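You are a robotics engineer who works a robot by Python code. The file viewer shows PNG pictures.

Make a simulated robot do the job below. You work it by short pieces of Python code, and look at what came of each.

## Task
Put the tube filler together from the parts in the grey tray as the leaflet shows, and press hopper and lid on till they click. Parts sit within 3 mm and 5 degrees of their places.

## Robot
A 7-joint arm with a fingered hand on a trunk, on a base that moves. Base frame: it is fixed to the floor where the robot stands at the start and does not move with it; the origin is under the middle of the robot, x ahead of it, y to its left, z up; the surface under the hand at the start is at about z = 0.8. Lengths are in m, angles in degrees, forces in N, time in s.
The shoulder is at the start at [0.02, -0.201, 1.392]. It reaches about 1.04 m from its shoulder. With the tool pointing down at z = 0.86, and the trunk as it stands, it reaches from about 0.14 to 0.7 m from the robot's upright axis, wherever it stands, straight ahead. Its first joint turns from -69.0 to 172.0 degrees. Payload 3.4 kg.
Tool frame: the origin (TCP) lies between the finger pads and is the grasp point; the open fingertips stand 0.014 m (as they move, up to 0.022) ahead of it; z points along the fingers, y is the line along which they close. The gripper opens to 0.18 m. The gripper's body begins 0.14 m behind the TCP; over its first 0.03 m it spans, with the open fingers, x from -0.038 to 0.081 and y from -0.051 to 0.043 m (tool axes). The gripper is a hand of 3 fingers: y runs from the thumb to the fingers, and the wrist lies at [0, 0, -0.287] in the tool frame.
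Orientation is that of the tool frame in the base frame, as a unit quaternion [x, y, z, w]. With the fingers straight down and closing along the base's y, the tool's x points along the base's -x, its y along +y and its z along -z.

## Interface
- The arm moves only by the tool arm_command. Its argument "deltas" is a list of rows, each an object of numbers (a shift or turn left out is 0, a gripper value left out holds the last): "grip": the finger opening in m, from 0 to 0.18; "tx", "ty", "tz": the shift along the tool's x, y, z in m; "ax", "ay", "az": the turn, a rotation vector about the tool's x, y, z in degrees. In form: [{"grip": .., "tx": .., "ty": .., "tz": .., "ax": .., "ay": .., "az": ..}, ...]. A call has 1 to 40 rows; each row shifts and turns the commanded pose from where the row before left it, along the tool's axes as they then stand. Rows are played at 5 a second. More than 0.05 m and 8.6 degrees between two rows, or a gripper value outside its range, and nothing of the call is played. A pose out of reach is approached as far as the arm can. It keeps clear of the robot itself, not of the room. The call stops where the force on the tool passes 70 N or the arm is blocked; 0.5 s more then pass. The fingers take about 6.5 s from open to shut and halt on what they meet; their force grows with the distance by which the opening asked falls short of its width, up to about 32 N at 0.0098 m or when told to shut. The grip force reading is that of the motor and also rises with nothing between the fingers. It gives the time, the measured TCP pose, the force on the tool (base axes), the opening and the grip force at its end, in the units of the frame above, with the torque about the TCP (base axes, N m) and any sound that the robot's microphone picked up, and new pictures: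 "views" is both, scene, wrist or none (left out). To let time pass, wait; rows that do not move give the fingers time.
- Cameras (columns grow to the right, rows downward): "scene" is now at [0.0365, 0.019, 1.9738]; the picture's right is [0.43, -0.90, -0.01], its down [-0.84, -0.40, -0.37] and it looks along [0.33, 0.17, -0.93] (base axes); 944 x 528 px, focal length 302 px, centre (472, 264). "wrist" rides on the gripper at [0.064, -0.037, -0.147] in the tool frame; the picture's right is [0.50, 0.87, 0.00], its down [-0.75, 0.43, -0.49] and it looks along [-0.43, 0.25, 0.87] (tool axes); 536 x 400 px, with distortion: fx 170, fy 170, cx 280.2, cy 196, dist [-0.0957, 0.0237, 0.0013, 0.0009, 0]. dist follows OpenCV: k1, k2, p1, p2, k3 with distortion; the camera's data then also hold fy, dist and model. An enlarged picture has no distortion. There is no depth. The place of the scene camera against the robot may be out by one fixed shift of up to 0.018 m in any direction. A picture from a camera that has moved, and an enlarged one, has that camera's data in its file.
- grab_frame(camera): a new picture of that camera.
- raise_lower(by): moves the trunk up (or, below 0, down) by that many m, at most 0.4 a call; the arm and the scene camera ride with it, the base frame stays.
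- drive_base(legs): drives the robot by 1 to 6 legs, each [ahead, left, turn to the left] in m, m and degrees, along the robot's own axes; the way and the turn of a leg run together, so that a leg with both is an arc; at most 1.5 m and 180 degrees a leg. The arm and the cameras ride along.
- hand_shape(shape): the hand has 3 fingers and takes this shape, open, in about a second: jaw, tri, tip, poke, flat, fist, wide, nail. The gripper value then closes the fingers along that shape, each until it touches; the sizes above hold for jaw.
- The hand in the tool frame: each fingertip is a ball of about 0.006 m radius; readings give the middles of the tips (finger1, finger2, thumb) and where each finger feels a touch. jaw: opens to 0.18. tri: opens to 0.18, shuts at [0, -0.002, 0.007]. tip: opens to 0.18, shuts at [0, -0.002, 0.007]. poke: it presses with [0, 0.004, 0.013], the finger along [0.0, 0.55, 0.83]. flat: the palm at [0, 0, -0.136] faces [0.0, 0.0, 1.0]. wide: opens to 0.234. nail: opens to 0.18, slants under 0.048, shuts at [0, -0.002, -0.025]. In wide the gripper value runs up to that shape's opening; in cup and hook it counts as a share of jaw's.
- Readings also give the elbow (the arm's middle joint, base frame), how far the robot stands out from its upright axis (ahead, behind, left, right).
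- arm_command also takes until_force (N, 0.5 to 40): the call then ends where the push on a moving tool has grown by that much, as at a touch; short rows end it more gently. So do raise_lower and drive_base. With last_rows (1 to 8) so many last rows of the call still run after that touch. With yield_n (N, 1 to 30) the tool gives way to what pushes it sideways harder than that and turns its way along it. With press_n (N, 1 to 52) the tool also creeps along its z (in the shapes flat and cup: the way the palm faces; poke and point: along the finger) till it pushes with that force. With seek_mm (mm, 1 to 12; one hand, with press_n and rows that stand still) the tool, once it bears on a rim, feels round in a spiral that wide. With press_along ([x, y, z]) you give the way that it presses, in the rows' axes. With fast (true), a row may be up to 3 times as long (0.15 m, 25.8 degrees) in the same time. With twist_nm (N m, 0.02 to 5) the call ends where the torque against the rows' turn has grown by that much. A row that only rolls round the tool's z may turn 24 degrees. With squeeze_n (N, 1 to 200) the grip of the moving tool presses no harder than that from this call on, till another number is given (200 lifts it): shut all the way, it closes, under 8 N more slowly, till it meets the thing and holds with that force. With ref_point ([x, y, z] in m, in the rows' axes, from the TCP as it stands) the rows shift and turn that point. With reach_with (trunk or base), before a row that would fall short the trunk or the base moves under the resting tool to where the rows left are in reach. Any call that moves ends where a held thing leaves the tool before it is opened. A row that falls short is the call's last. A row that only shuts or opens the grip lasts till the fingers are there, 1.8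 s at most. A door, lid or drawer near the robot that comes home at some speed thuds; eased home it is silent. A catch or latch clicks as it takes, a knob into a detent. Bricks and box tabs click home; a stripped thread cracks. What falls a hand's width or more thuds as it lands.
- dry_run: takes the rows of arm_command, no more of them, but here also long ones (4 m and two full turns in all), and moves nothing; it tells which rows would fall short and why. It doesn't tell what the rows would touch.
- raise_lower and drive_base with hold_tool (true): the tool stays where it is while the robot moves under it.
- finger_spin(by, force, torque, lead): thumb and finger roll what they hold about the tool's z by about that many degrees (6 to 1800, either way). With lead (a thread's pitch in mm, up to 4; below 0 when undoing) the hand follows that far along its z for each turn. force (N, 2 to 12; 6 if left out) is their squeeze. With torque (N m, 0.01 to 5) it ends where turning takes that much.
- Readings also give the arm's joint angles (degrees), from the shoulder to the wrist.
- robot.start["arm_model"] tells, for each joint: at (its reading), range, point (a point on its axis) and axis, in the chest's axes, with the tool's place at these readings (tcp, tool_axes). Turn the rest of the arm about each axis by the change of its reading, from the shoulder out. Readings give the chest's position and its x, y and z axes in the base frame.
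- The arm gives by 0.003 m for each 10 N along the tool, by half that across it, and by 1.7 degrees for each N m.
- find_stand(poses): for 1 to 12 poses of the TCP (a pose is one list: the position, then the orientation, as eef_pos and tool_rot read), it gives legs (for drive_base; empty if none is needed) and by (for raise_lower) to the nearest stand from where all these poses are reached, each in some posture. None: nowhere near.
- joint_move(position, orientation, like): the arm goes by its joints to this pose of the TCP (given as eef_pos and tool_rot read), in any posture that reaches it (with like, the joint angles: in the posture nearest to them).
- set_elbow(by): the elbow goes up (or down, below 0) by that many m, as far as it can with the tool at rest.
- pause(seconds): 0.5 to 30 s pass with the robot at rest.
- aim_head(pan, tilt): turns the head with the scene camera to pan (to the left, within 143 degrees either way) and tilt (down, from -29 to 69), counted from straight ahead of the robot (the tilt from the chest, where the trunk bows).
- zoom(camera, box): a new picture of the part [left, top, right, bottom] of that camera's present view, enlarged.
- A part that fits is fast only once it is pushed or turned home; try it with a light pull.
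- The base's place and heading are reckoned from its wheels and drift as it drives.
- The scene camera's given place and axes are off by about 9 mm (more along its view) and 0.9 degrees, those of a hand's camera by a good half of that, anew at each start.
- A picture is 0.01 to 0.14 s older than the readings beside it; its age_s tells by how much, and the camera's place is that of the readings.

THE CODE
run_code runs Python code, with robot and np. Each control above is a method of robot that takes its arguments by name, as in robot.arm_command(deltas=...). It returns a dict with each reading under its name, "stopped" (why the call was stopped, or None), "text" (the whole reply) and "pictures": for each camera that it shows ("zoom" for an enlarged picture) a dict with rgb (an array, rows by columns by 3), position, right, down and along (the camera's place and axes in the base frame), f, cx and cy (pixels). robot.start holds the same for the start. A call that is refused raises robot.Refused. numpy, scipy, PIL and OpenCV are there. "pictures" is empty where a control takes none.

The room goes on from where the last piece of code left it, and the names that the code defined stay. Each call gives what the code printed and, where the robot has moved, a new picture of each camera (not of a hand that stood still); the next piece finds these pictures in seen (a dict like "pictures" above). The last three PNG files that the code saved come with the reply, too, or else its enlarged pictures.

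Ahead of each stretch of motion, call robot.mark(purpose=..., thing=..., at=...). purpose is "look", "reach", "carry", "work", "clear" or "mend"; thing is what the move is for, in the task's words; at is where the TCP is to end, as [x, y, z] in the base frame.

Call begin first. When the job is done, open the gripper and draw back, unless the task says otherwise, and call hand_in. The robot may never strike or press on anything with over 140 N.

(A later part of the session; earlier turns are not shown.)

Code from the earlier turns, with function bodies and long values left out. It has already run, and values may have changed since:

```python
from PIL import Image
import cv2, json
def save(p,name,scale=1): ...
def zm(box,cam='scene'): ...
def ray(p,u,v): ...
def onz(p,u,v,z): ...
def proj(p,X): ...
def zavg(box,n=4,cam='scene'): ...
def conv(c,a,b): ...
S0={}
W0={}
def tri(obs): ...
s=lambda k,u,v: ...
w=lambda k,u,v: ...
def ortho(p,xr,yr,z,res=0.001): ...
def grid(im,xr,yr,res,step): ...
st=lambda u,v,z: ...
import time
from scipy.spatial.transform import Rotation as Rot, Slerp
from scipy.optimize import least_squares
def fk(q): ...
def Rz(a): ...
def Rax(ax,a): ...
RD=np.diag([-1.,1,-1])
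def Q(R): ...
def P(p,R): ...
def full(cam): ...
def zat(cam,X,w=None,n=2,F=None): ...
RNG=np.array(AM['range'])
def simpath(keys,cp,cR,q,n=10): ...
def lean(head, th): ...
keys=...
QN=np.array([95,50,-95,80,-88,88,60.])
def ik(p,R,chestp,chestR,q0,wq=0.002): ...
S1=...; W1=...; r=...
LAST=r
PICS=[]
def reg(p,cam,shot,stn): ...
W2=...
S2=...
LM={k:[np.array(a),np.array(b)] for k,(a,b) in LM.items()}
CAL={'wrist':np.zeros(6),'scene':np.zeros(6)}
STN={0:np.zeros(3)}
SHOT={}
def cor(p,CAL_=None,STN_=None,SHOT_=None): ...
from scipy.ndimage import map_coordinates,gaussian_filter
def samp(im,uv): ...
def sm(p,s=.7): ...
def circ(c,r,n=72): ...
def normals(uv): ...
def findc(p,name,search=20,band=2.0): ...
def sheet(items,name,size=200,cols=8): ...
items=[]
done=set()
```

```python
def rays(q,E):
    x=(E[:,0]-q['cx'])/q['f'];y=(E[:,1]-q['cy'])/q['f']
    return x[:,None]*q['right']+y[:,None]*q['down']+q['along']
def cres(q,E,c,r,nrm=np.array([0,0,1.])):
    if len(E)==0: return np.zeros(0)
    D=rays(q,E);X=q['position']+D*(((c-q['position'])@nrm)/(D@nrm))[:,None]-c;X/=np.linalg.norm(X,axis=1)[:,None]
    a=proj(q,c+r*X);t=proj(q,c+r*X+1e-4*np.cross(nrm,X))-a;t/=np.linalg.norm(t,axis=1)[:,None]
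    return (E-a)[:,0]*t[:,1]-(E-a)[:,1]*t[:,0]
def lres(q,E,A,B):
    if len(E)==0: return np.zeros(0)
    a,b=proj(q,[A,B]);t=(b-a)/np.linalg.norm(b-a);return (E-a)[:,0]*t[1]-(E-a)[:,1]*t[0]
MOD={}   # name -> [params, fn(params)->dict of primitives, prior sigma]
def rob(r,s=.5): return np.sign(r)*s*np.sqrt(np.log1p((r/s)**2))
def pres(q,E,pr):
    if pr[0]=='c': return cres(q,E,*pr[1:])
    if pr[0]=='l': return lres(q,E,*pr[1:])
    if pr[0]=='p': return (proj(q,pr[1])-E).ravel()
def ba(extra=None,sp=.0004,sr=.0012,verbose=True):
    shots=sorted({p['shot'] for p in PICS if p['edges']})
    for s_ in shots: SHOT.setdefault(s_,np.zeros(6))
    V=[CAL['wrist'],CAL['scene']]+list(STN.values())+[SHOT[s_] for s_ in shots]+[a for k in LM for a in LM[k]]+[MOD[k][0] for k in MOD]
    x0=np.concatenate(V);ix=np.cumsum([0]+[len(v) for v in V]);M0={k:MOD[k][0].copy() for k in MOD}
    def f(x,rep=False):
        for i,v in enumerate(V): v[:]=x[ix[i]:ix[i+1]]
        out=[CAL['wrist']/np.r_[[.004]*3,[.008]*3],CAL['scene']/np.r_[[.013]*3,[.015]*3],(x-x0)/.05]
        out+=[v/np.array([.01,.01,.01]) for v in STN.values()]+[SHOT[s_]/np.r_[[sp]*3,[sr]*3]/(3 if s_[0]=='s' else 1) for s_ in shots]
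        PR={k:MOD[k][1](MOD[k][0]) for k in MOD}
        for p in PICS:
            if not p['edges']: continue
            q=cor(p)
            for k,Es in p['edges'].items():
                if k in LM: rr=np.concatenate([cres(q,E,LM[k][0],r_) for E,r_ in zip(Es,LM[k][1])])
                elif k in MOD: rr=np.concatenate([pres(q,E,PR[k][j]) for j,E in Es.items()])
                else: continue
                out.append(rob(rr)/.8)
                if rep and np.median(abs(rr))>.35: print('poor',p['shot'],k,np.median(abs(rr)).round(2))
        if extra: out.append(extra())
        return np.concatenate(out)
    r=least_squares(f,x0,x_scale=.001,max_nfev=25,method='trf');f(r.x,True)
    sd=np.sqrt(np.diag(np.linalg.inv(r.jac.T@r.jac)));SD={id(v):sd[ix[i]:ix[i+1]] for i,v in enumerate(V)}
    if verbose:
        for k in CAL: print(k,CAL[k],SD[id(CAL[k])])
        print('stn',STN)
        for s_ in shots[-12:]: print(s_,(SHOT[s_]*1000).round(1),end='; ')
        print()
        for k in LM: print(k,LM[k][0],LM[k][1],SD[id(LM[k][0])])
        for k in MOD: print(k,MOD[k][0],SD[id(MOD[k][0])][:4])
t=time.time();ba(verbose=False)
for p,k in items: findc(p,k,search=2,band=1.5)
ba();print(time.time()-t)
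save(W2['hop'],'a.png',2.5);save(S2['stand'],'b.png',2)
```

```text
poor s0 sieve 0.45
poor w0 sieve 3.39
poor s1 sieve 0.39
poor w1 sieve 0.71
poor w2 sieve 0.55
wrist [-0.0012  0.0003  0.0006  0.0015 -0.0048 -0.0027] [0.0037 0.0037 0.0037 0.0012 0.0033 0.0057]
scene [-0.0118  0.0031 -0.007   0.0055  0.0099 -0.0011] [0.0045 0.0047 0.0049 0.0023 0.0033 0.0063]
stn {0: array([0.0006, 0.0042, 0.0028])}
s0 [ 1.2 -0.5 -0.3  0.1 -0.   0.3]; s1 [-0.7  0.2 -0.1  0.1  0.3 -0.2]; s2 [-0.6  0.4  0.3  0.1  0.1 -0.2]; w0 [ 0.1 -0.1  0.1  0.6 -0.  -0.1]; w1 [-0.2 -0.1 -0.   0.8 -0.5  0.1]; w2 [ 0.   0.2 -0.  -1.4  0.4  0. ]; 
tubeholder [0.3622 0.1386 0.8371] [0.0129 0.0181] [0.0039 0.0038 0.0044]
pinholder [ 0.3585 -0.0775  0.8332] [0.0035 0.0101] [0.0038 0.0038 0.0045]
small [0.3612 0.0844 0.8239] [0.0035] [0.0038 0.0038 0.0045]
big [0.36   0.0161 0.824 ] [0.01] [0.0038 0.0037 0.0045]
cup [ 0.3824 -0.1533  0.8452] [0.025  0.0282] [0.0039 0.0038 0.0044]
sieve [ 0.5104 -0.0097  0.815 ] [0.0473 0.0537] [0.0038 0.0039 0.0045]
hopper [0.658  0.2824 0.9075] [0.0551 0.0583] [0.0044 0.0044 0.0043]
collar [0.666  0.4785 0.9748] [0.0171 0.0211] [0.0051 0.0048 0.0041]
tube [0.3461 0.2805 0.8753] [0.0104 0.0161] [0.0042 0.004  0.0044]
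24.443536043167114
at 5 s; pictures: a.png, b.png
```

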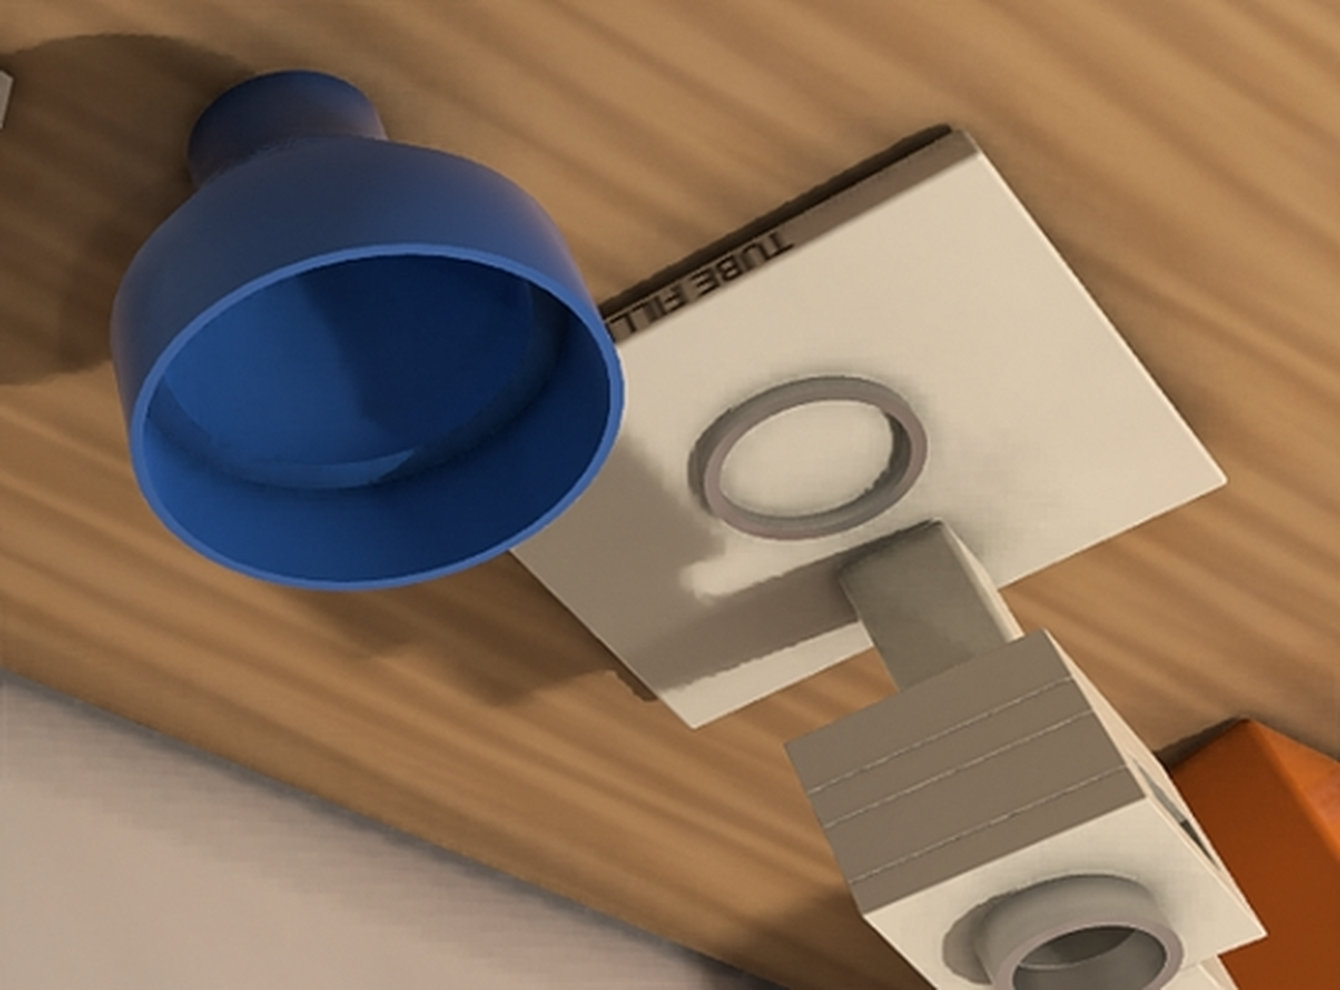

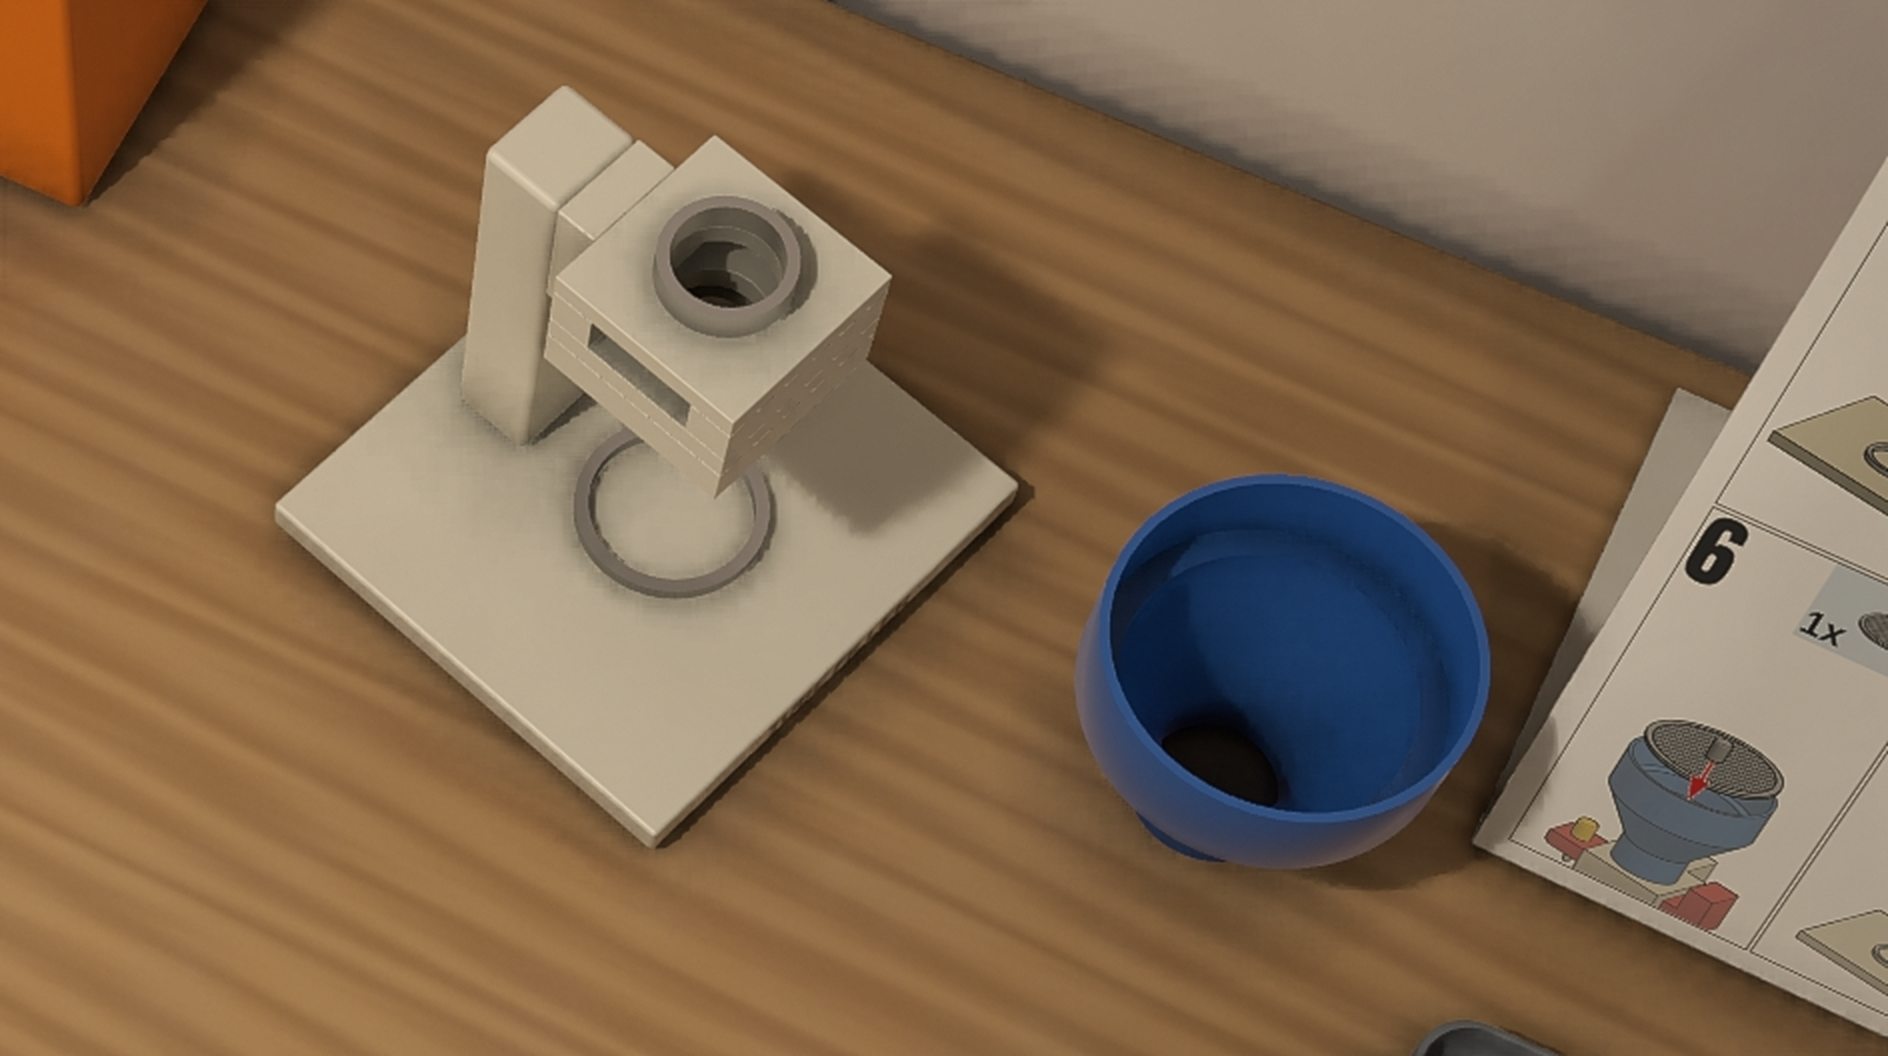

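```python
def standfn(v):
    cx,cy,zt,yaw,hx,hy,d1,d2,d3,d4,sw,ch,ci,co,rz,ri,ro=v
    R=Rz(np.degrees(yaw));o=np.array([cx,cy,zt]);T=lambda x,y,z:o+R@np.array([x,y,z]);D={}
    cs={'FL':(-1,-1),'FR':(1,-1),'BR':(1,1),'BL':(-1,1)}
    for n,(a,b) in cs.items():
        for j,d in enumerate([0,d1,d2,d3,d4]): D[n+str(j)]=('p',T(a*hx,b*hy,-d))
        D['v'+n]=('l',T(a*hx,b*hy,0),T(a*hx,b*hy,-d4))
        for j,d in [(1,d1),(2,d2)]: D['s'+n+str(j)]=('p',T(a*hx,b*sw,-d))
        D['sv'+n]=('l',T(a*hx,b*sw,-d1),T(a*hx,b*sw,-d2))
    for n,(a,b) in dict(F=('FL','FR'),R=('FR','BR'),B=('BR','BL'),L=('BL','FL')).items():
        D['t'+n]=('l',D[a+'0'][1],D[b+'0'][1]);D['b'+n]=('l',D[a+'4'][1],D[b+'4'][1])
    for s_ in 'LR':
        for j in '12': D['sh'+s_+j]=('l',D['sF'+s_+j][1],D['sB'+s_+j][1])
    D['ci']=('c',T(0,0,ch),ci);D['co']=('c',T(0,0,ch),co);D['ri']=('c',T(0,0,-rz),ri);D['ro']=('c',T(0,0,-rz),ro)
    return D
MOD['stand']=[np.array([.666,.4785,.965,np.radians(-19.3),.035,.035,.008,.021,.028,.043,.02,.01,.017,.021,.14,.030,.035]),standfn]
def pts(p,name,sc,**k):
    p['edges'].setdefault(name,{}).update({a:np.array([b],float)/sc for a,b in k.items()})
pts(S2['stand'],'stand',2,BL0=(556,277),BR0=(715,136),FR0=(892,276),FL0=(735,422),FL4=(716,497),BL4=(545,357),FR4=(868,356),sBL1=(592,323),sFL2=(687,426),sBL2=(588,346))
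pts(S0['stand'],'stand',2,BL0=(502,303),BR0=(707,143),FR0=(896,302),FL0=(693,469),FL4=(708,572),sBL1=(548,358),sFL2=(656,479))
pts(W2['hop'],'stand',2.5,FR0=(864,915),FL0=(1145,796),BL0=(1266,935),FR4=(784,745),FL4=(1043,629),FR3=(807,793),FR2=(822,825),FR1=(848,881),FL3=(1070,676),FL2=(1090,709),FL1=(1126,766))
pts(W0['b'],'stand',2,FR0=(675,668),FR4=(605,562),BR0=(735,745))
def prim_pts(pr,n):
    if pr[0]=='c':
        X=circ([0,0,0],pr[2],n*3)
        if len(pr)>3: X=Rot.align_vectors([pr[3]],[[0,0,1]])[0].apply(X)
        return X+pr[1]
    return pr[1]+np.linspace(.08,.92,n)[:,None]*(pr[2]-pr[1])
def edge1(p,q,pr,band=2.,n=20,thr=7,d=0,im=None):
    im=sm(p,.6) if im is None else im;H,W=im.shape[:2]
    u=proj(q,prim_pts(pr,n))+d
    if pr[0]=='c': N=normals(u)
    else: t=(u[-1]-u[0]);t/=np.linalg.norm(t);N=np.tile([t[1],-t[0]],(len(u),1))
    t=np.arange(-band,band+.01,.1);X=u[:,None]+t[None,:,None]*N[:,None]
    G=np.linalg.norm(samp(im,X+.6*N[:,None])-samp(im,X-.6*N[:,None]),axis=-1);k=G.argmax(1)
    ok=(k>0)&(k<len(t)-1)&(G.max(1)>thr)&(u.min(1)>3)&(u[:,0]<W-3)&(u[:,1]<H-3)
    return X[np.arange(len(u)),k][ok]
def shiftfind(p,q,prs,search):
    im=sm(p,1.);U=[];N=[]
    for pr in prs:
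        u=proj(q,prim_pts(pr,14));U.append(u)
        if pr[0]=='c': N.append(normals(u))
        else: t=(u[-1]-u[0]);t/=np.linalg.norm(t);N.append(np.tile([t[1],-t[0]],(len(u),1)))
    U=np.vstack(U);N=np.vstack(N);g=np.arange(-search,search+.1,1.);D=np.stack(np.meshgrid(g,g),-1).reshape(-1,2)
    return D[np.sqrt(np.linalg.norm(samp(im,U[None]+D[:,None]+N)-samp(im,U[None]+D[:,None]-N),axis=-1)).mean(1).argmax()]
def findm(p,name,keys,band=2.,search=0):
    D=MOD[name][1](MOD[name][0]);q=cor(p);im=sm(p,.6)
    d=shiftfind(p,q,[D[k] for k in keys],search) if search else 0
    p['edges'].setdefault(name,{}).update({k:edge1(p,q,D[k],band,d=d,im=im) for k in keys});return d
def over(p,prs,name,sc=2,E=None,crop=None):
    q=cor(p);im=cv2.resize(p['rgb'],None,fx=sc,fy=sc,interpolation=cv2.INTER_CUBIC)
    for pr in prs:
        if pr[0]=='p': continue
        for u in proj(q,prim_pts(pr,14))*sc:
            if abs(u).max()<1e4: cv2.circle(im,(int(u[0]),int(u[1])),1,(255,0,255),-1)
    if E is not None:
        for u in E*sc: cv2.circle(im,(int(u[0]),int(u[1])),1,(0,255,0),-1)
    if crop: im=im[crop[1]:crop[3],crop[0]:crop[2]]
    if name: Image.fromarray(im).save(name)
    return im
for p in PICS:
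    if 'sieve' in p['edges']: p['edges']['sieve'][0]=np.zeros((0,2))
W0['c']['edges'].pop('sieve',None)
ba(verbose=False)
W2['stand']=reg(zat('wrist',[.666,.478,.91]),'wrist','w2',1)
for p in [S0['stand'],S1['stand'],S2['stand'],W2['stand']]:
    print(findm(p,'stand',['ri','ro'],search=6),findm(p,'stand',['ci','co','tF','tR','tL'],search=3));p['edges'].pop('collar',None)
LM.pop('collar');ba()
D=standfn(MOD['stand'][0]);over(W2['stand'],D.values(),'a.png');over(S2['stand'],D.values(),'b.png',crop=(250,50,1050,870))
CMD=[np.array(LAST['eef_pos']),Rot.from_quat(LAST['tool_rot']).as_matrix()]
def mkrows(poses,grips=None,start=None):
    p,R=start or CMD;rows=[]
    for i,(p1,R1) in enumerate(poses):
        t=R.T@(np.array(p1)-p);a=Rot.from_matrix(R.T@R1).as_rotvec(degrees=True)
        row=dict(zip(['tx','ty','tz','ax','ay','az'],map(float,np.r_[t,a])))
        if grips is not None and grips[i] is not None: row['grip']=float(grips[i])
        rows.append(row);p,R=np.array(p1),R1
    return rows
for yaw in (0,40,90): print(robot.dry_run(deltas=mkrows([([.346,.28,.95],Rz(yaw)@RD),([.346,.28,.875],Rz(yaw)@RD),([.4,.3,1.07],Rz(yaw)@RD),([.666,.478,1.07],Rz(yaw)@RD)]))['text'])
```

```text
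poor w0 stand 0.59
[ 4. -2.] [0. 0.]
[0. 5.] [0. 0.]
[ 4. -1.] [0. 0.]
[-1.  0.] [0. 1.]
poor w0 stand 0.84
poor w2 stand 0.55
wrist [-0.001   0.0002  0.0009  0.0014 -0.0024 -0.0011] [0.0037 0.0037 0.0037 0.001  0.0033 0.0056]
scene [-0.0095  0.0023 -0.0093  0.0055  0.0061  0.0004] [0.0044 0.0047 0.0049 0.0022 0.0032 0.0062]
stn {0: array([0.0005, 0.004 , 0.0028])}
s0 [ 1.6 -0.4  0.4 -0.1 -0.2  0.4]; s1 [-0.9  0.4 -0.5  0.3  0.4 -0.2]; s2 [-0.7  0.1 -0.  -0.1 -0.2 -0.1]; w0 [ 0.2 -0.1  0.1  0.9 -0.6 -0.5]; w1 [-0.3 -0.1 -0.1  0.6 -0.3  0.2]; w2 [ 0.1  0.2  0.  -1.5  0.9  0.3]; 
tubeholder [0.3615 0.1404 0.8369] [0.0129 0.0182] [0.0038 0.0038 0.0044]
pinholder [ 0.3577 -0.0759  0.8324] [0.0035 0.0101] [0.0038 0.0037 0.0045]
small [0.3605 0.0862 0.8236] [0.0035] [0.0038 0.0038 0.0045]
big [0.3593 0.0178 0.8235] [0.0101] [0.0037 0.0037 0.0045]
cup [ 0.3816 -0.1518  0.8441] [0.0251 0.0282] [0.0039 0.0038 0.0044]
sieve [ 0.5097 -0.0079  0.8143] [0.0473 0.0538] [0.0038 0.0038 0.0045]
hopper [0.6578 0.2841 0.9074] [0.0552 0.0584] [0.0044 0.0044 0.0043]
tube [0.3454 0.2824 0.8758] [0.0104 0.0161] [0.0042 0.004  0.0044]
stand [ 0.6659  0.4803  0.9649 -0.3345  0.0352  0.035   0.0074  0.0199  0.0311  0.0443  0.0195  0.0107  0.0172  0.0212  0.1397  0.031   0.0338] [0.0051 0.0048 0.0042 0.0067]
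would fall short: row 1, 2, 3, 4 (row 1: joint 2, 7 at its end (1 is at the shoulder); short by 0.052 m and 1.0 degrees; another posture of the arm reaches the last pose; with reach_with the robot looks for a place from which the rows are in reach)
fingertips at the last pose, as now bent (base frame): [[0.582, 0.528, 1.062], [0.748, 0.528, 1.063], [0.665, 0.384, 1.063]]
would fall short: row 1, 2, 3, 4 (row 1: joint 1, 2 at its end (1 is at the shoulder); short by 0.029 m and 3.0 degrees; another posture of the arm reaches the last pose; with reach_with the robot looks for a place from which the rows are in reach)
fingertips at the last pose, as now bent (base frame): [[0.571, 0.463, 1.063], [0.698, 0.57, 1.063], [0.727, 0.406, 1.063]]
would fall short: row 1, 2, 3, 4 (row 1: joint 1, 2 at its end (1 is at the shoulder); short by 0.029 m and 8.0 degrees; another posture of the arm reaches the last pose; with reach_with the robot looks for a place from which the rows are in reach)
fingertips at the last pose, as now bent (base frame): [[0.617, 0.397, 1.063], [0.617, 0.563, 1.062], [0.761, 0.48, 1.063]]
at 5 s; pictures: scene, wrist, a.png, b.png
```

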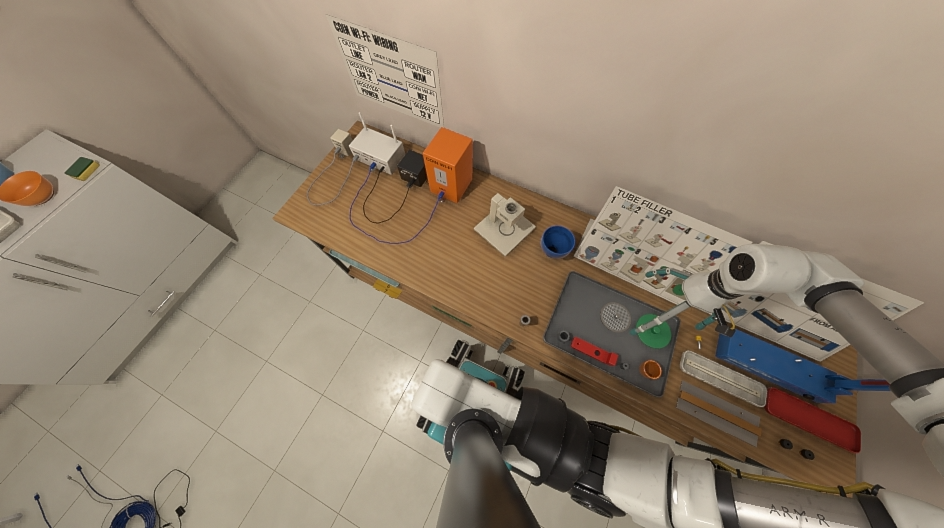

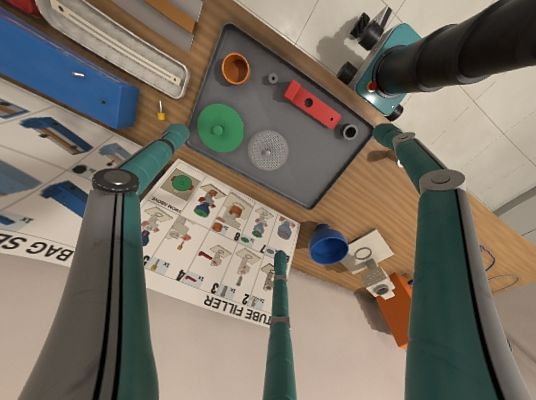

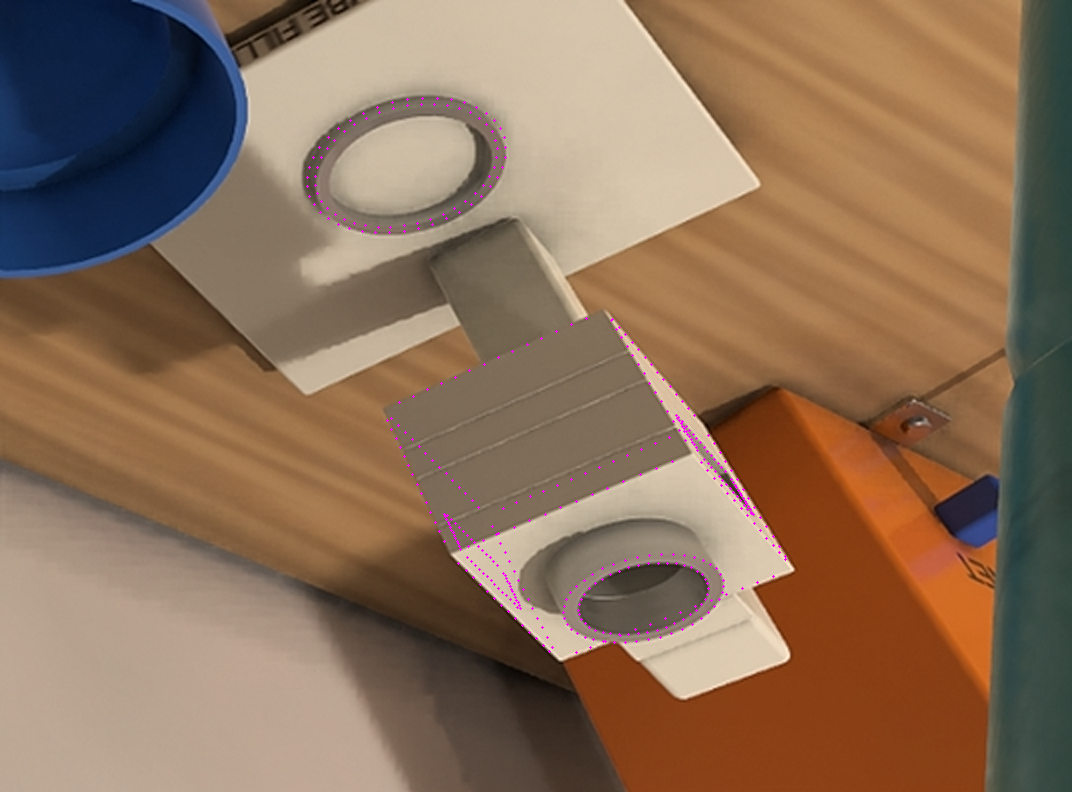

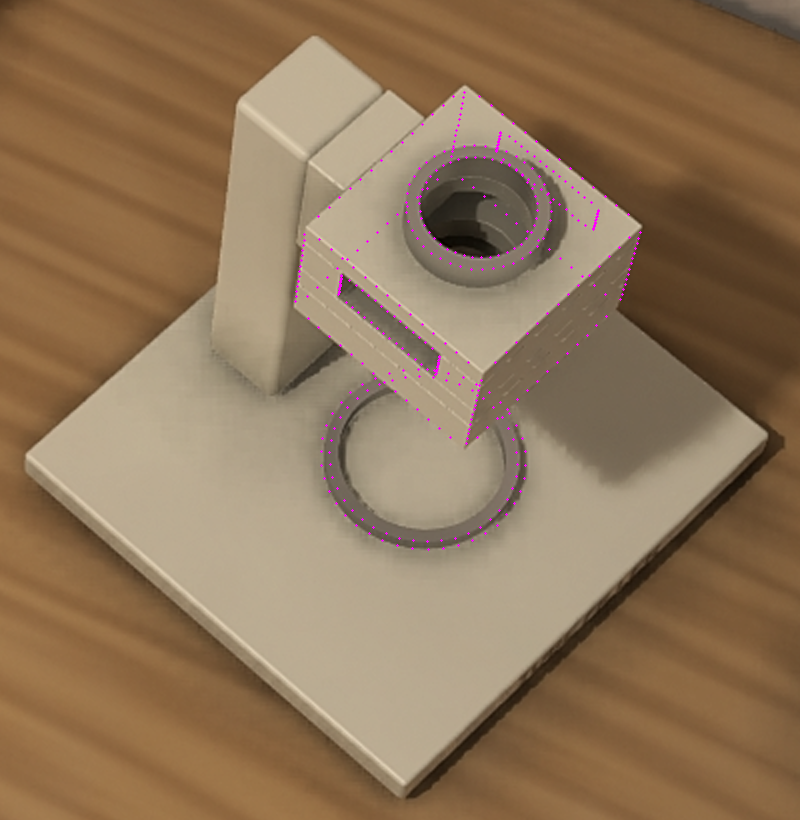

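```python
for p in PICS:
    for k in ('ri','ro'): p['edges'].get('stand',{}).pop(k,None)
def chest(r=None):
    r=r or LAST;return np.array(r['chest position']),np.array(r['chest axes']).T
cp,cR=chest();q0=np.array(LAST['joint angles']);print(cR@fk(q0)[0]+cp,cR.T@fk(q0)[0]+cp,LAST['eef_pos'])
for like in ([80,40,-100,125,-100,85,90],[60,50,-110,125,-110,70,90],[100,40,-85,125,-85,95,90]):
    QN[0],QN[2]=like[0],like[2]
    q1,e=ik([.346,.282,1.0],Rz(90)@RD,cp,cR,like);print(q1.round(),e)
    for t in np.linspace(0,1,6):
        pp,RR,pt=fk(q0+(q1-q0)*t);print('  ',(cR@pp+cp).round(2),(cR@RR[:,2]).round(2),(cR@pt[3]+cp).round(2))
QN[0],QN[2]=95,-95
```

```text
[0.4535 0.0051 1.1181] [0.4589 0.003  1.1357] [0.4562, -0.0023, 1.1146]
[ 91.  36. -90. 128. -90.  90.  92.] 5.489904004105753e-06
   [0.45 0.01 1.12] [ 0. -0. -1.] [ 0.16 -0.15  1.54]
   [ 0.4  -0.03  1.08] [ 0.02  0.18 -0.98] [ 0.08 -0.23  1.44]
   [0.38 0.04 1.03] [-0.02  0.38 -0.92] [ 0.08 -0.26  1.31]
   [0.37 0.15 1.01] [-0.12  0.45 -0.88] [ 0.17 -0.24  1.22]
   [0.35 0.25 1.  ] [-0.17  0.31 -0.94] [ 0.3  -0.17  1.21]
   [0.35 0.28 1.  ] [-0. -0. -1.] [ 0.4  -0.07  1.29]
[ 90.  36. -89. 128. -91.  90.  92.] 1.464298723552717e-05
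   [0.45 0.01 1.12] [ 0. -0. -1.] [ 0.16 -0.15  1.54]
   [ 0.4  -0.03  1.08] [ 0.02  0.18 -0.98] [ 0.08 -0.23  1.44]
   [0.38 0.03 1.03] [-0.02  0.38 -0.92] [ 0.08 -0.26  1.31]
   [0.37 0.15 1.  ] [-0.13  0.45 -0.89] [ 0.17 -0.24  1.22]
   [0.35 0.25 1.  ] [-0.17  0.31 -0.94] [ 0.29 -0.17  1.21]
   [0.35 0.28 1.  ] [-0. -0. -1.] [ 0.4  -0.07  1.28]
[ 91.  36. -91. 128. -90.  89.  92.] 4.372004415431736e-06
   [0.45 0.01 1.12] [ 0. -0. -1.] [ 0.16 -0.15  1.54]
   [ 0.4  -0.03  1.08] [ 0.02  0.18 -0.98] [ 0.08 -0.23  1.44]
   [0.38 0.04 1.03] [-0.02  0.39 -0.92] [ 0.08 -0.26  1.31]
   [0.37 0.16 1.01] [-0.12  0.45 -0.88] [ 0.17 -0.24  1.22]
   [0.35 0.25 1.  ] [-0.17  0.31 -0.93] [ 0.3  -0.17  1.21]
   [0.35 0.28 1.  ] [-0. -0. -1.] [ 0.4  -0.07  1.29]
at 5 s; pictures: none, as the robot has not moved
```

```python
def brief(r):
    print('\n'.join(l for l in r['text'].split('\n') if not l.startswith(('stands','head pan','shape','trunk','chest axes'))))
robot.mark(purpose='reach',thing='tube',at=[0.346,0.282,0.876])
r=robot.joint_move(position=[.346,.282,.99],orientation=Q(Rz(90)@RD),like=[88,38,-92,128,-92,88,92]);LAST=r;brief(r)
CMD=[np.array([.346,.282,.99]),Rz(90)@RD]
W3={k:reg(zat('wrist',X,w=wd),'wrist','w3',1) for k,X,wd in [('tube',[.346,.282,.86],90),('slide',[.36,0.08,.83],120),('hop',[.66,.284,.88],120),('stand',[.666,.48,.91],110)]}
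S3={k:reg(zat('scene',X),'scene','s3',1) for k,X in [('stand',[.65,.39,.9]),('tray',[.44,-.12,.83]),('tube',[.35,.17,.83])]}
def mont(ps,name,sc=1,cols=2):
    T=[cv2.resize(p['rgb'] if isinstance(p,dict) else p,None,fx=sc,fy=sc,interpolation=cv2.INTER_CUBIC) for p in ps]
    while len(T)%cols:T.append(np.zeros_like(T[0]))
    Image.fromarray(np.vstack([np.hstack(T[i:i+cols]) for i in range(0,len(T),cols)])).save(name)
mont(W3.values(),'a.png',1.5)
```

```text
Traceback (most recent call last):
  File "code19", line 4, in <module>
    r=robot.joint_move(position=[.346,.282,.99],orientation=Q(Rz(90)@RD),like=[88,38,-92,128,-92,88,92]);LAST=r;brief(r)
Refused: it found no way there; nothing moved
at 5 s; pictures: scene, wrist
```

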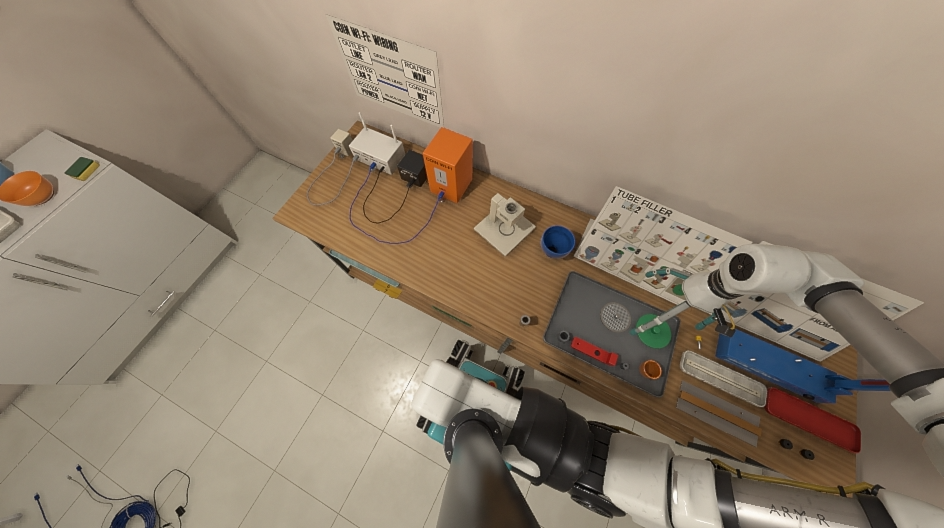

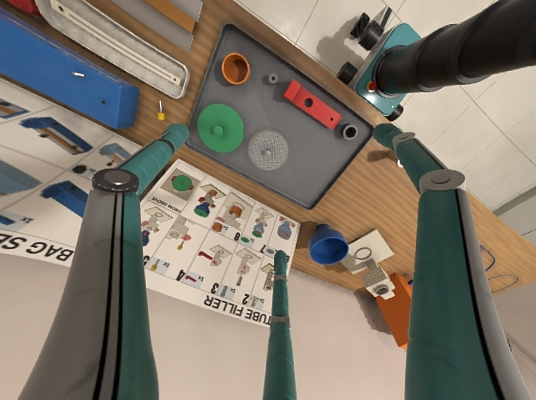

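```python
def mont(ps,name,sc=1,cols=2):
    T=[cv2.resize(p['rgb'] if isinstance(p,dict) else p,None,fx=sc,fy=sc,interpolation=cv2.INTER_CUBIC) for p in ps]
    while len(T)%cols:T.append(np.zeros_like(T[0]))
    Image.fromarray(np.vstack([np.hstack(T[i:i+cols]) for i in range(0,len(T),cols)])).save(name)
ok=False
for pos,yaw in [([.346,.282,.99],70),([.36,.26,1.01],70),([.36,.26,1.01],40),([.38,.22,1.03],70),([.39,.18,1.05],50),([.41,.12,1.07],40)]:
    for j1,j3 in [(95,-95),(75,-105)]:
        QN[0],QN[2]=j1,j3
        q1,e=ik(pos,Rz(yaw)@RD,cp,cR,[j1,40,j3,125,-95,85,100])
        try:
            r=robot.joint_move(position=pos,orientation=Q(Rz(yaw)@RD),like=q1.round(1).tolist());ok=True;break
        except robot.Refused as ex: print(pos,yaw,q1.round(),ex)
    if ok: break
QN[0],QN[2]=95,-95
if ok: LAST=r;brief(r);CMD=[np.array(pos),Rz(yaw)@RD];print(pos,yaw)
```

```text
[0.346, 0.282, 0.99] 70 [ 94.  35. -95. 128. -90.  86. 113.] it found no way there; nothing moved
[0.346, 0.282, 0.99] 70 [ 90.  36. -92. 128. -92.  89. 112.] it found no way there; nothing moved
time: 10.2
eef_pos: [0.3587, 0.2601, 1.0102]
tool_rot: [-0.574, 0.819, 0.001, -0.001]
ft_force: [0.9, 0.2, 0.9]
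wrist_torque: [-0.02, -0.04, 0.0]
finger_gap: 0.1799
finger_force: 0.0
fingertips: [[0.0826, 0.0481, 0.0069], [-0.0824, 0.0482, 0.0071], [-0.0001, -0.096, 0.0067]]
joint angles: [93.4, 38.9, -91.5, 127.6, -88.5, 89.0, 108.6]
elbow: [0.3834, -0.0931, 1.3093]
robot x, y, heading: [0.0399, 0.3251, -0.3]
chest position: [0.0479, 0.32, 1.2926]
[0.36, 0.26, 1.01] 70
at 10 s; pictures: scene, wrist
```

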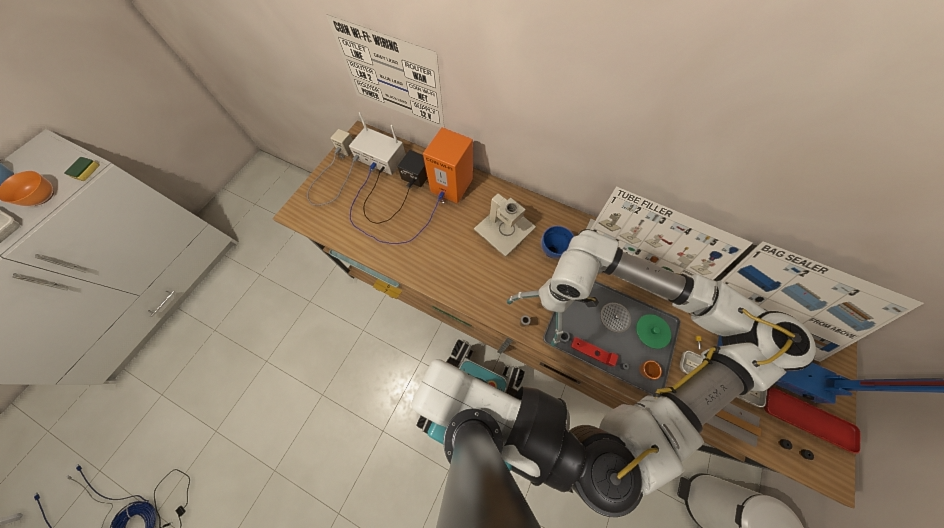

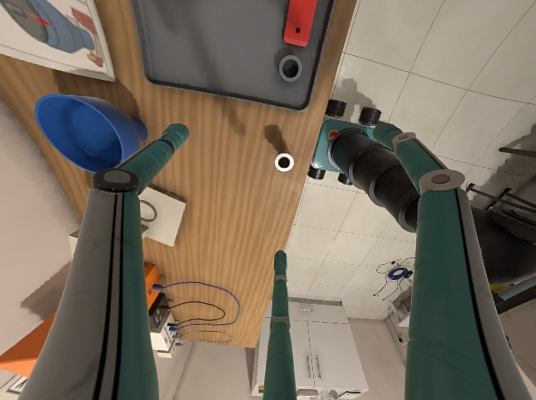

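```python
W3={k:reg(zat('wrist',X,w=wd),'wrist','w3',1) for k,X,wd in [('tube',[.346,.282,.86],90),('slide',[.36,0.11,.83],100),('hop',[.66,.284,.9],160),('stand',[.6,.48,.83],110)]}
S3={k:reg(zat('scene',X),'scene','s3',1) for k,X in [('stand',[.65,.45,.9]),('tray',[.44,-.12,.83]),('tube',[.35,.17,.83])]}
items=[(W3['tube'],'tube'),(W3['slide'],'tubeholder'),(W3['slide'],'small'),(W3['hop'],'hopper'),(S3['tray'],'cup'),(S3['tray'],'pinholder'),(S3['tube'],'tube'),(S3['tube'],'big')]
for p,k in items: print(k,findc(p,k,search=25,band=2.5))
items=[i for i in items if i[1] in i[0]['edges']]
print(findm(S3['stand'],'stand',['ci','co','tF','tR','tL'],search=12))
ba(verbose=False)
for p,k in items: findc(p,k,search=3,band=1.5)
ba();sheet(items,'a.png',300,4)
print(robot.dry_run(deltas=mkrows([([.346,.282,.93],Rz(70)@RD),([.346,.282,.875],Rz(70)@RD),([.4,.3,1.07],Rz(70)@RD),([.666,.478,1.07],Rz(70)@RD),([.666,.478,.99],Rz(70)@RD)]))['text'])
```

```text
tube [-16. -19.]
tubeholder [-12. -21.]
small [-12. -25.]
hopper [-16. -16.]
cup [2. 0.]
pinholder [2. 0.]
tube [2. 0.]
big [2. 0.]
[2. 0.]
poor w0 stand 0.57
poor w2 stand 0.63
poor w0 stand 0.57
poor w2 stand 0.63
wrist [-0.0007  0.005   0.003   0.0018 -0.007  -0.001 ] [0.0009 0.0021 0.0033 0.0009 0.0031 0.0054]
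scene [-0.0124 -0.0027 -0.0027  0.0054  0.0117  0.0013] [0.0014 0.0027 0.0039 0.002  0.003  0.006 ]
stn {0: array([-0.0001,  0.0053,  0.0025])}
s0 [ 1.2 -0.5 -0.5  0.1  0.1  0.1]; s1 [-0.7  0.1  0.1  0.1  0.4 -0.1]; s2 [-0.5  0.3  0.2  0.1  0.3 -0. ]; s3 [-0.1  0.1  0.1 -0.1 -0.1  0. ]; w0 [ 0.1 -0.  -0.   0.5  0.3  0.1]; w1 [-0.2 -0.1  0.1  0.8 -0.3  0.6]; w2 [ 0.1  0.2 -0.2 -1.5  0.5  0.5]; w3 [ 0.  -0.   0.1  0.2 -0.6 -1.3]; 
tubeholder [0.3671 0.141  0.8386] [0.0129 0.0181] [0.0008 0.0011 0.0039]
pinholder [ 0.3628 -0.0746  0.8348] [0.0034 0.0101] [0.0011 0.0011 0.0039]
small [0.366  0.0868 0.8255] [0.0036] [0.0007 0.001  0.0039]
big [0.3646 0.0187 0.8257] [0.01] [0.0007 0.001  0.0039]
cup [ 0.3864 -0.1502  0.8469] [0.025  0.0281] [0.0015 0.0013 0.0039]
sieve [ 0.5144 -0.0074  0.817 ] [0.0473 0.0536] [0.0011 0.0019 0.0039]
hopper [0.6625 0.2834 0.9088] [0.055  0.0581] [0.0019 0.0028 0.0039]
tube [0.3515 0.2825 0.8766] [0.0104 0.016 ] [0.0015 0.0011 0.0039]
stand [ 0.6709  0.479   0.9654 -0.3358  0.0351  0.0349  0.0074  0.02    0.031   0.0442  0.0193  0.0105  0.0171  0.0211  0.1397  0.031   0.0338] [0.0029 0.003  0.0038 0.0064]
every row is in reach
fingertips at the last pose, as now bent (base frame): [[0.593, 0.416, 0.983], [0.649, 0.572, 0.983], [0.756, 0.445, 0.983]]
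at 10 s; pictures: scene, wrist, a.png
```

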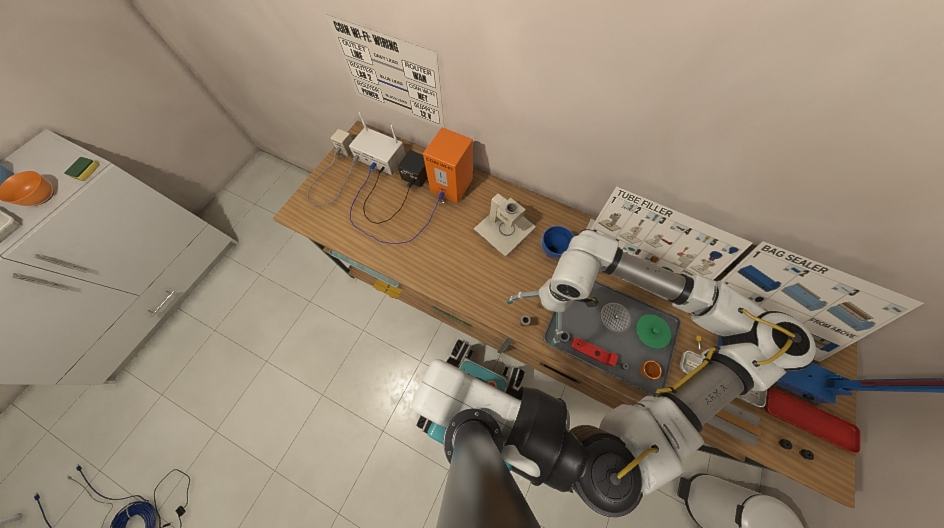

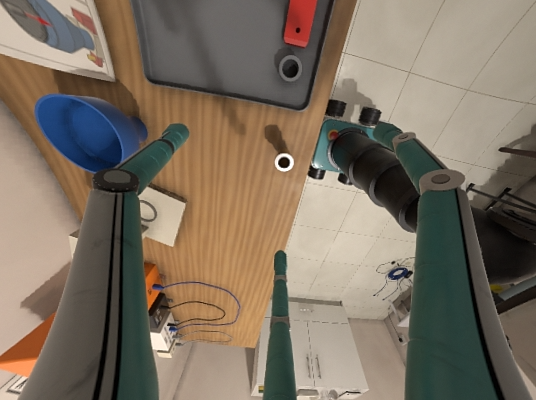

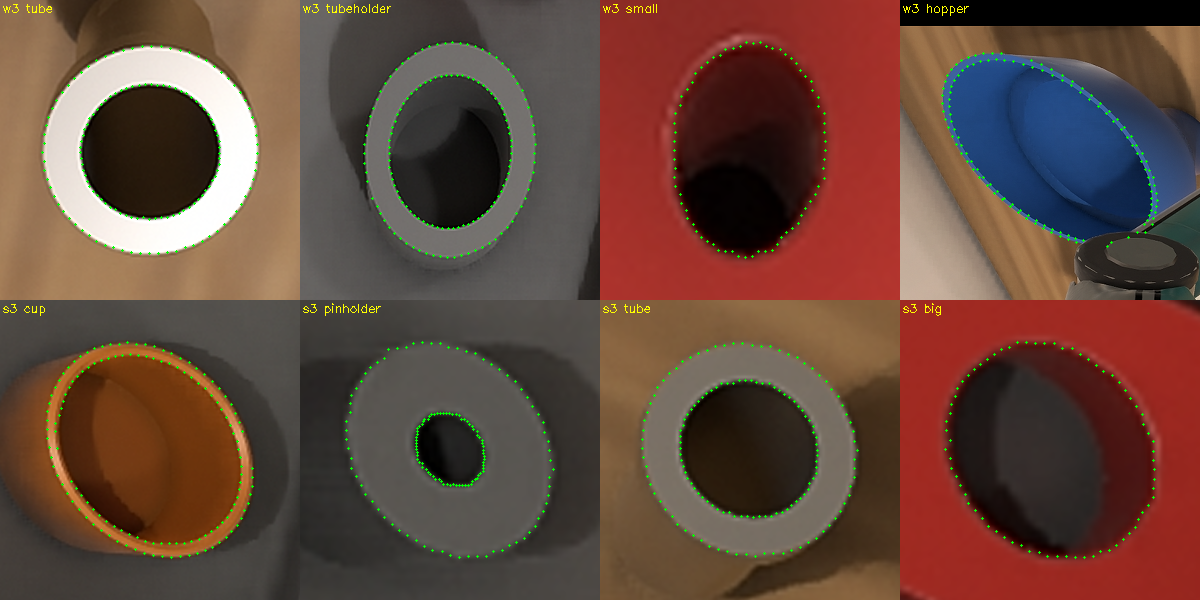

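```python
from scipy.ndimage import gaussian_filter1d
def meas(r=None):
    r=r or LAST;return np.array(r['eef_pos']),Rot.from_quat(r['tool_rot']).as_matrix()
def path(wps,v=.04,wv=7.,n=None,blend=.03,start=None,ease=True):
    W=[start or CMD]+[(np.array(p,float),R) for p,R in wps];Ps=[];Qs=[]
    for (p0,R0),(p1,R1) in zip(W[:-1],W[1:]):
        L=max(np.linalg.norm(p1-p0),np.degrees(Rot.from_matrix(R0.T@R1).magnitude())/wv*v,1e-4);m=max(4,int(L/.0005))
        t=np.linspace(0,1,m,endpoint=False);Ps.append(p0+t[:,None]*(p1-p0));Qs.append(Slerp([0,1],Rot.from_matrix([R0,R1]))(t).as_quat())
    Ps=np.vstack(Ps+[W[-1][0]]);Qs=np.vstack(Qs+[Q(W[-1][1])])
    for i in range(1,len(Qs)):
        if Qs[i]@Qs[i-1]<0: Qs[i]*=-1
    Z=np.hstack([Ps,Qs])
    if len(W)>2 and blend:
        k=min(len(Z)-1,int(4*blend/.001));Zp=np.vstack([2*Z[0]-Z[k:0:-1],Z,2*Z[-1]-Z[-2:-k-2:-1]]);Z=gaussian_filter1d(Zp,k/4,axis=0)[k:k+len(Z)]
    L=max(np.linalg.norm(np.diff(Ps,axis=0),axis=1).sum(),(len(Z)-5)*.0005);N=L/v
    n=max(n or 1,int(np.ceil(N+(3 if ease and N>2 else 0))))
    sp=np.minimum(1,np.minimum(np.arange(1,n+1),np.arange(n,0,-1))/3.5) if ease else np.ones(n)
    s_=np.cumsum(sp)/sp.sum()*(len(Z)-1)
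    Zi=np.stack([np.interp(s_,np.arange(len(Z)),Z[:,j]) for j in range(7)],1)
    out=[(z[:3],Rot.from_quat(z[3:]).as_matrix()) for z in Zi];out[-1]=W[-1];return out
TIPS=[]
def play(poses,grips=None,quiet=False,**kw):
    global CMD,LAST
    for i in range(0,len(poses),40):
        r=robot.arm_command(deltas=mkrows(poses[i:i+40],None if grips is None else grips[i:i+40]),**kw);LAST=r
        CMD=list(poses[i:i+40][-1]);p,R=meas()
        TIPS.append((r['shape'],r['finger_gap'],r['finger_force'],r['fingertips']))
        if r['stopped'] or 'press_n' in kw or 'yield_n' in kw: CMD=[p,CMD[1] if Rot.from_matrix(R@CMD[1].T).magnitude()<.01 else R];break
    if not quiet: brief(r);print('stopped:',r['stopped'],'| meas-cmd mm',((p-CMD[0])*1000).round(1),'deg',Rot.from_matrix(R@CMD[1].T).as_rotvec(degrees=True).round(2))
    return r
def go(wps,grip=None,v=.04,wv=7.,n=None,blend=.03,hold=0,ease=True,check=True,**kw):
    ps=path(wps,v,wv,n,blend,ease=ease)
    if check:
        t=robot.dry_run(deltas=mkrows(ps if len(ps)<=40 else ps[::-2][::-1]))['text']
        if not t.startswith('every row'): raise RuntimeError(t)
    ps=ps+[ps[-1]]*hold
    return play(ps,None if grip is None else [grip]*len(ps),**kw)
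def dry(wps,**k):
    ps=path(wps,**k);s_=int(np.ceil(len(ps)/40));print(robot.dry_run(deltas=mkrows(ps[::-s_][::-1]))['text'].split('\n')[0])
RT=Rz(70)@RD
r=go([([.3515,.2825,.93],RT),([.3515,.2825,.902],RT)],grip=.05,n=22)
W4={'tube':reg(zat('wrist',[.3515,.2825,.885],w=110),'wrist','w4',1),'slide':reg(zat('wrist',[.366,.12,.83],w=130),'wrist','w4',1)};st4=r
S4=zat('scene',[.3515,.2825,.98],w=130)
save(W4['tube'],'a.png',2.5);save(S4,'b.png',1.5)
```

```text
time: 15.2
eef_pos: [0.3513, 0.2842, 0.9027]
tool_rot: [-0.574, 0.819, 0.001, -0.001]
ft_force: [0.1, -0.4, 0.0]
wrist_torque: [0.02, 0.0, 0.01]
finger_gap: 0.0502
finger_force: 0.1
fingertips: [[0.0262, 0.0152, 0.0069], [-0.0266, 0.0157, 0.0069], [0.0002, -0.0305, 0.0073]]
joint angles: [84.4, 33.6, -100.1, 124.7, -102.4, 82.0, 112.5]
elbow: [0.3991, -0.0629, 1.2482]
joints allow a turn about the tool's z of: [60.0, -280.0]
robot x, y, heading: [0.0399, 0.3251, -0.3]
chest position: [0.0473, 0.3215, 1.2916]
stopped: None | meas-cmd mm [-0.2  1.7  0.7] deg [0.03 0.16 0.05]
at 16 s; pictures: scene, wrist, a.png, b.png
```

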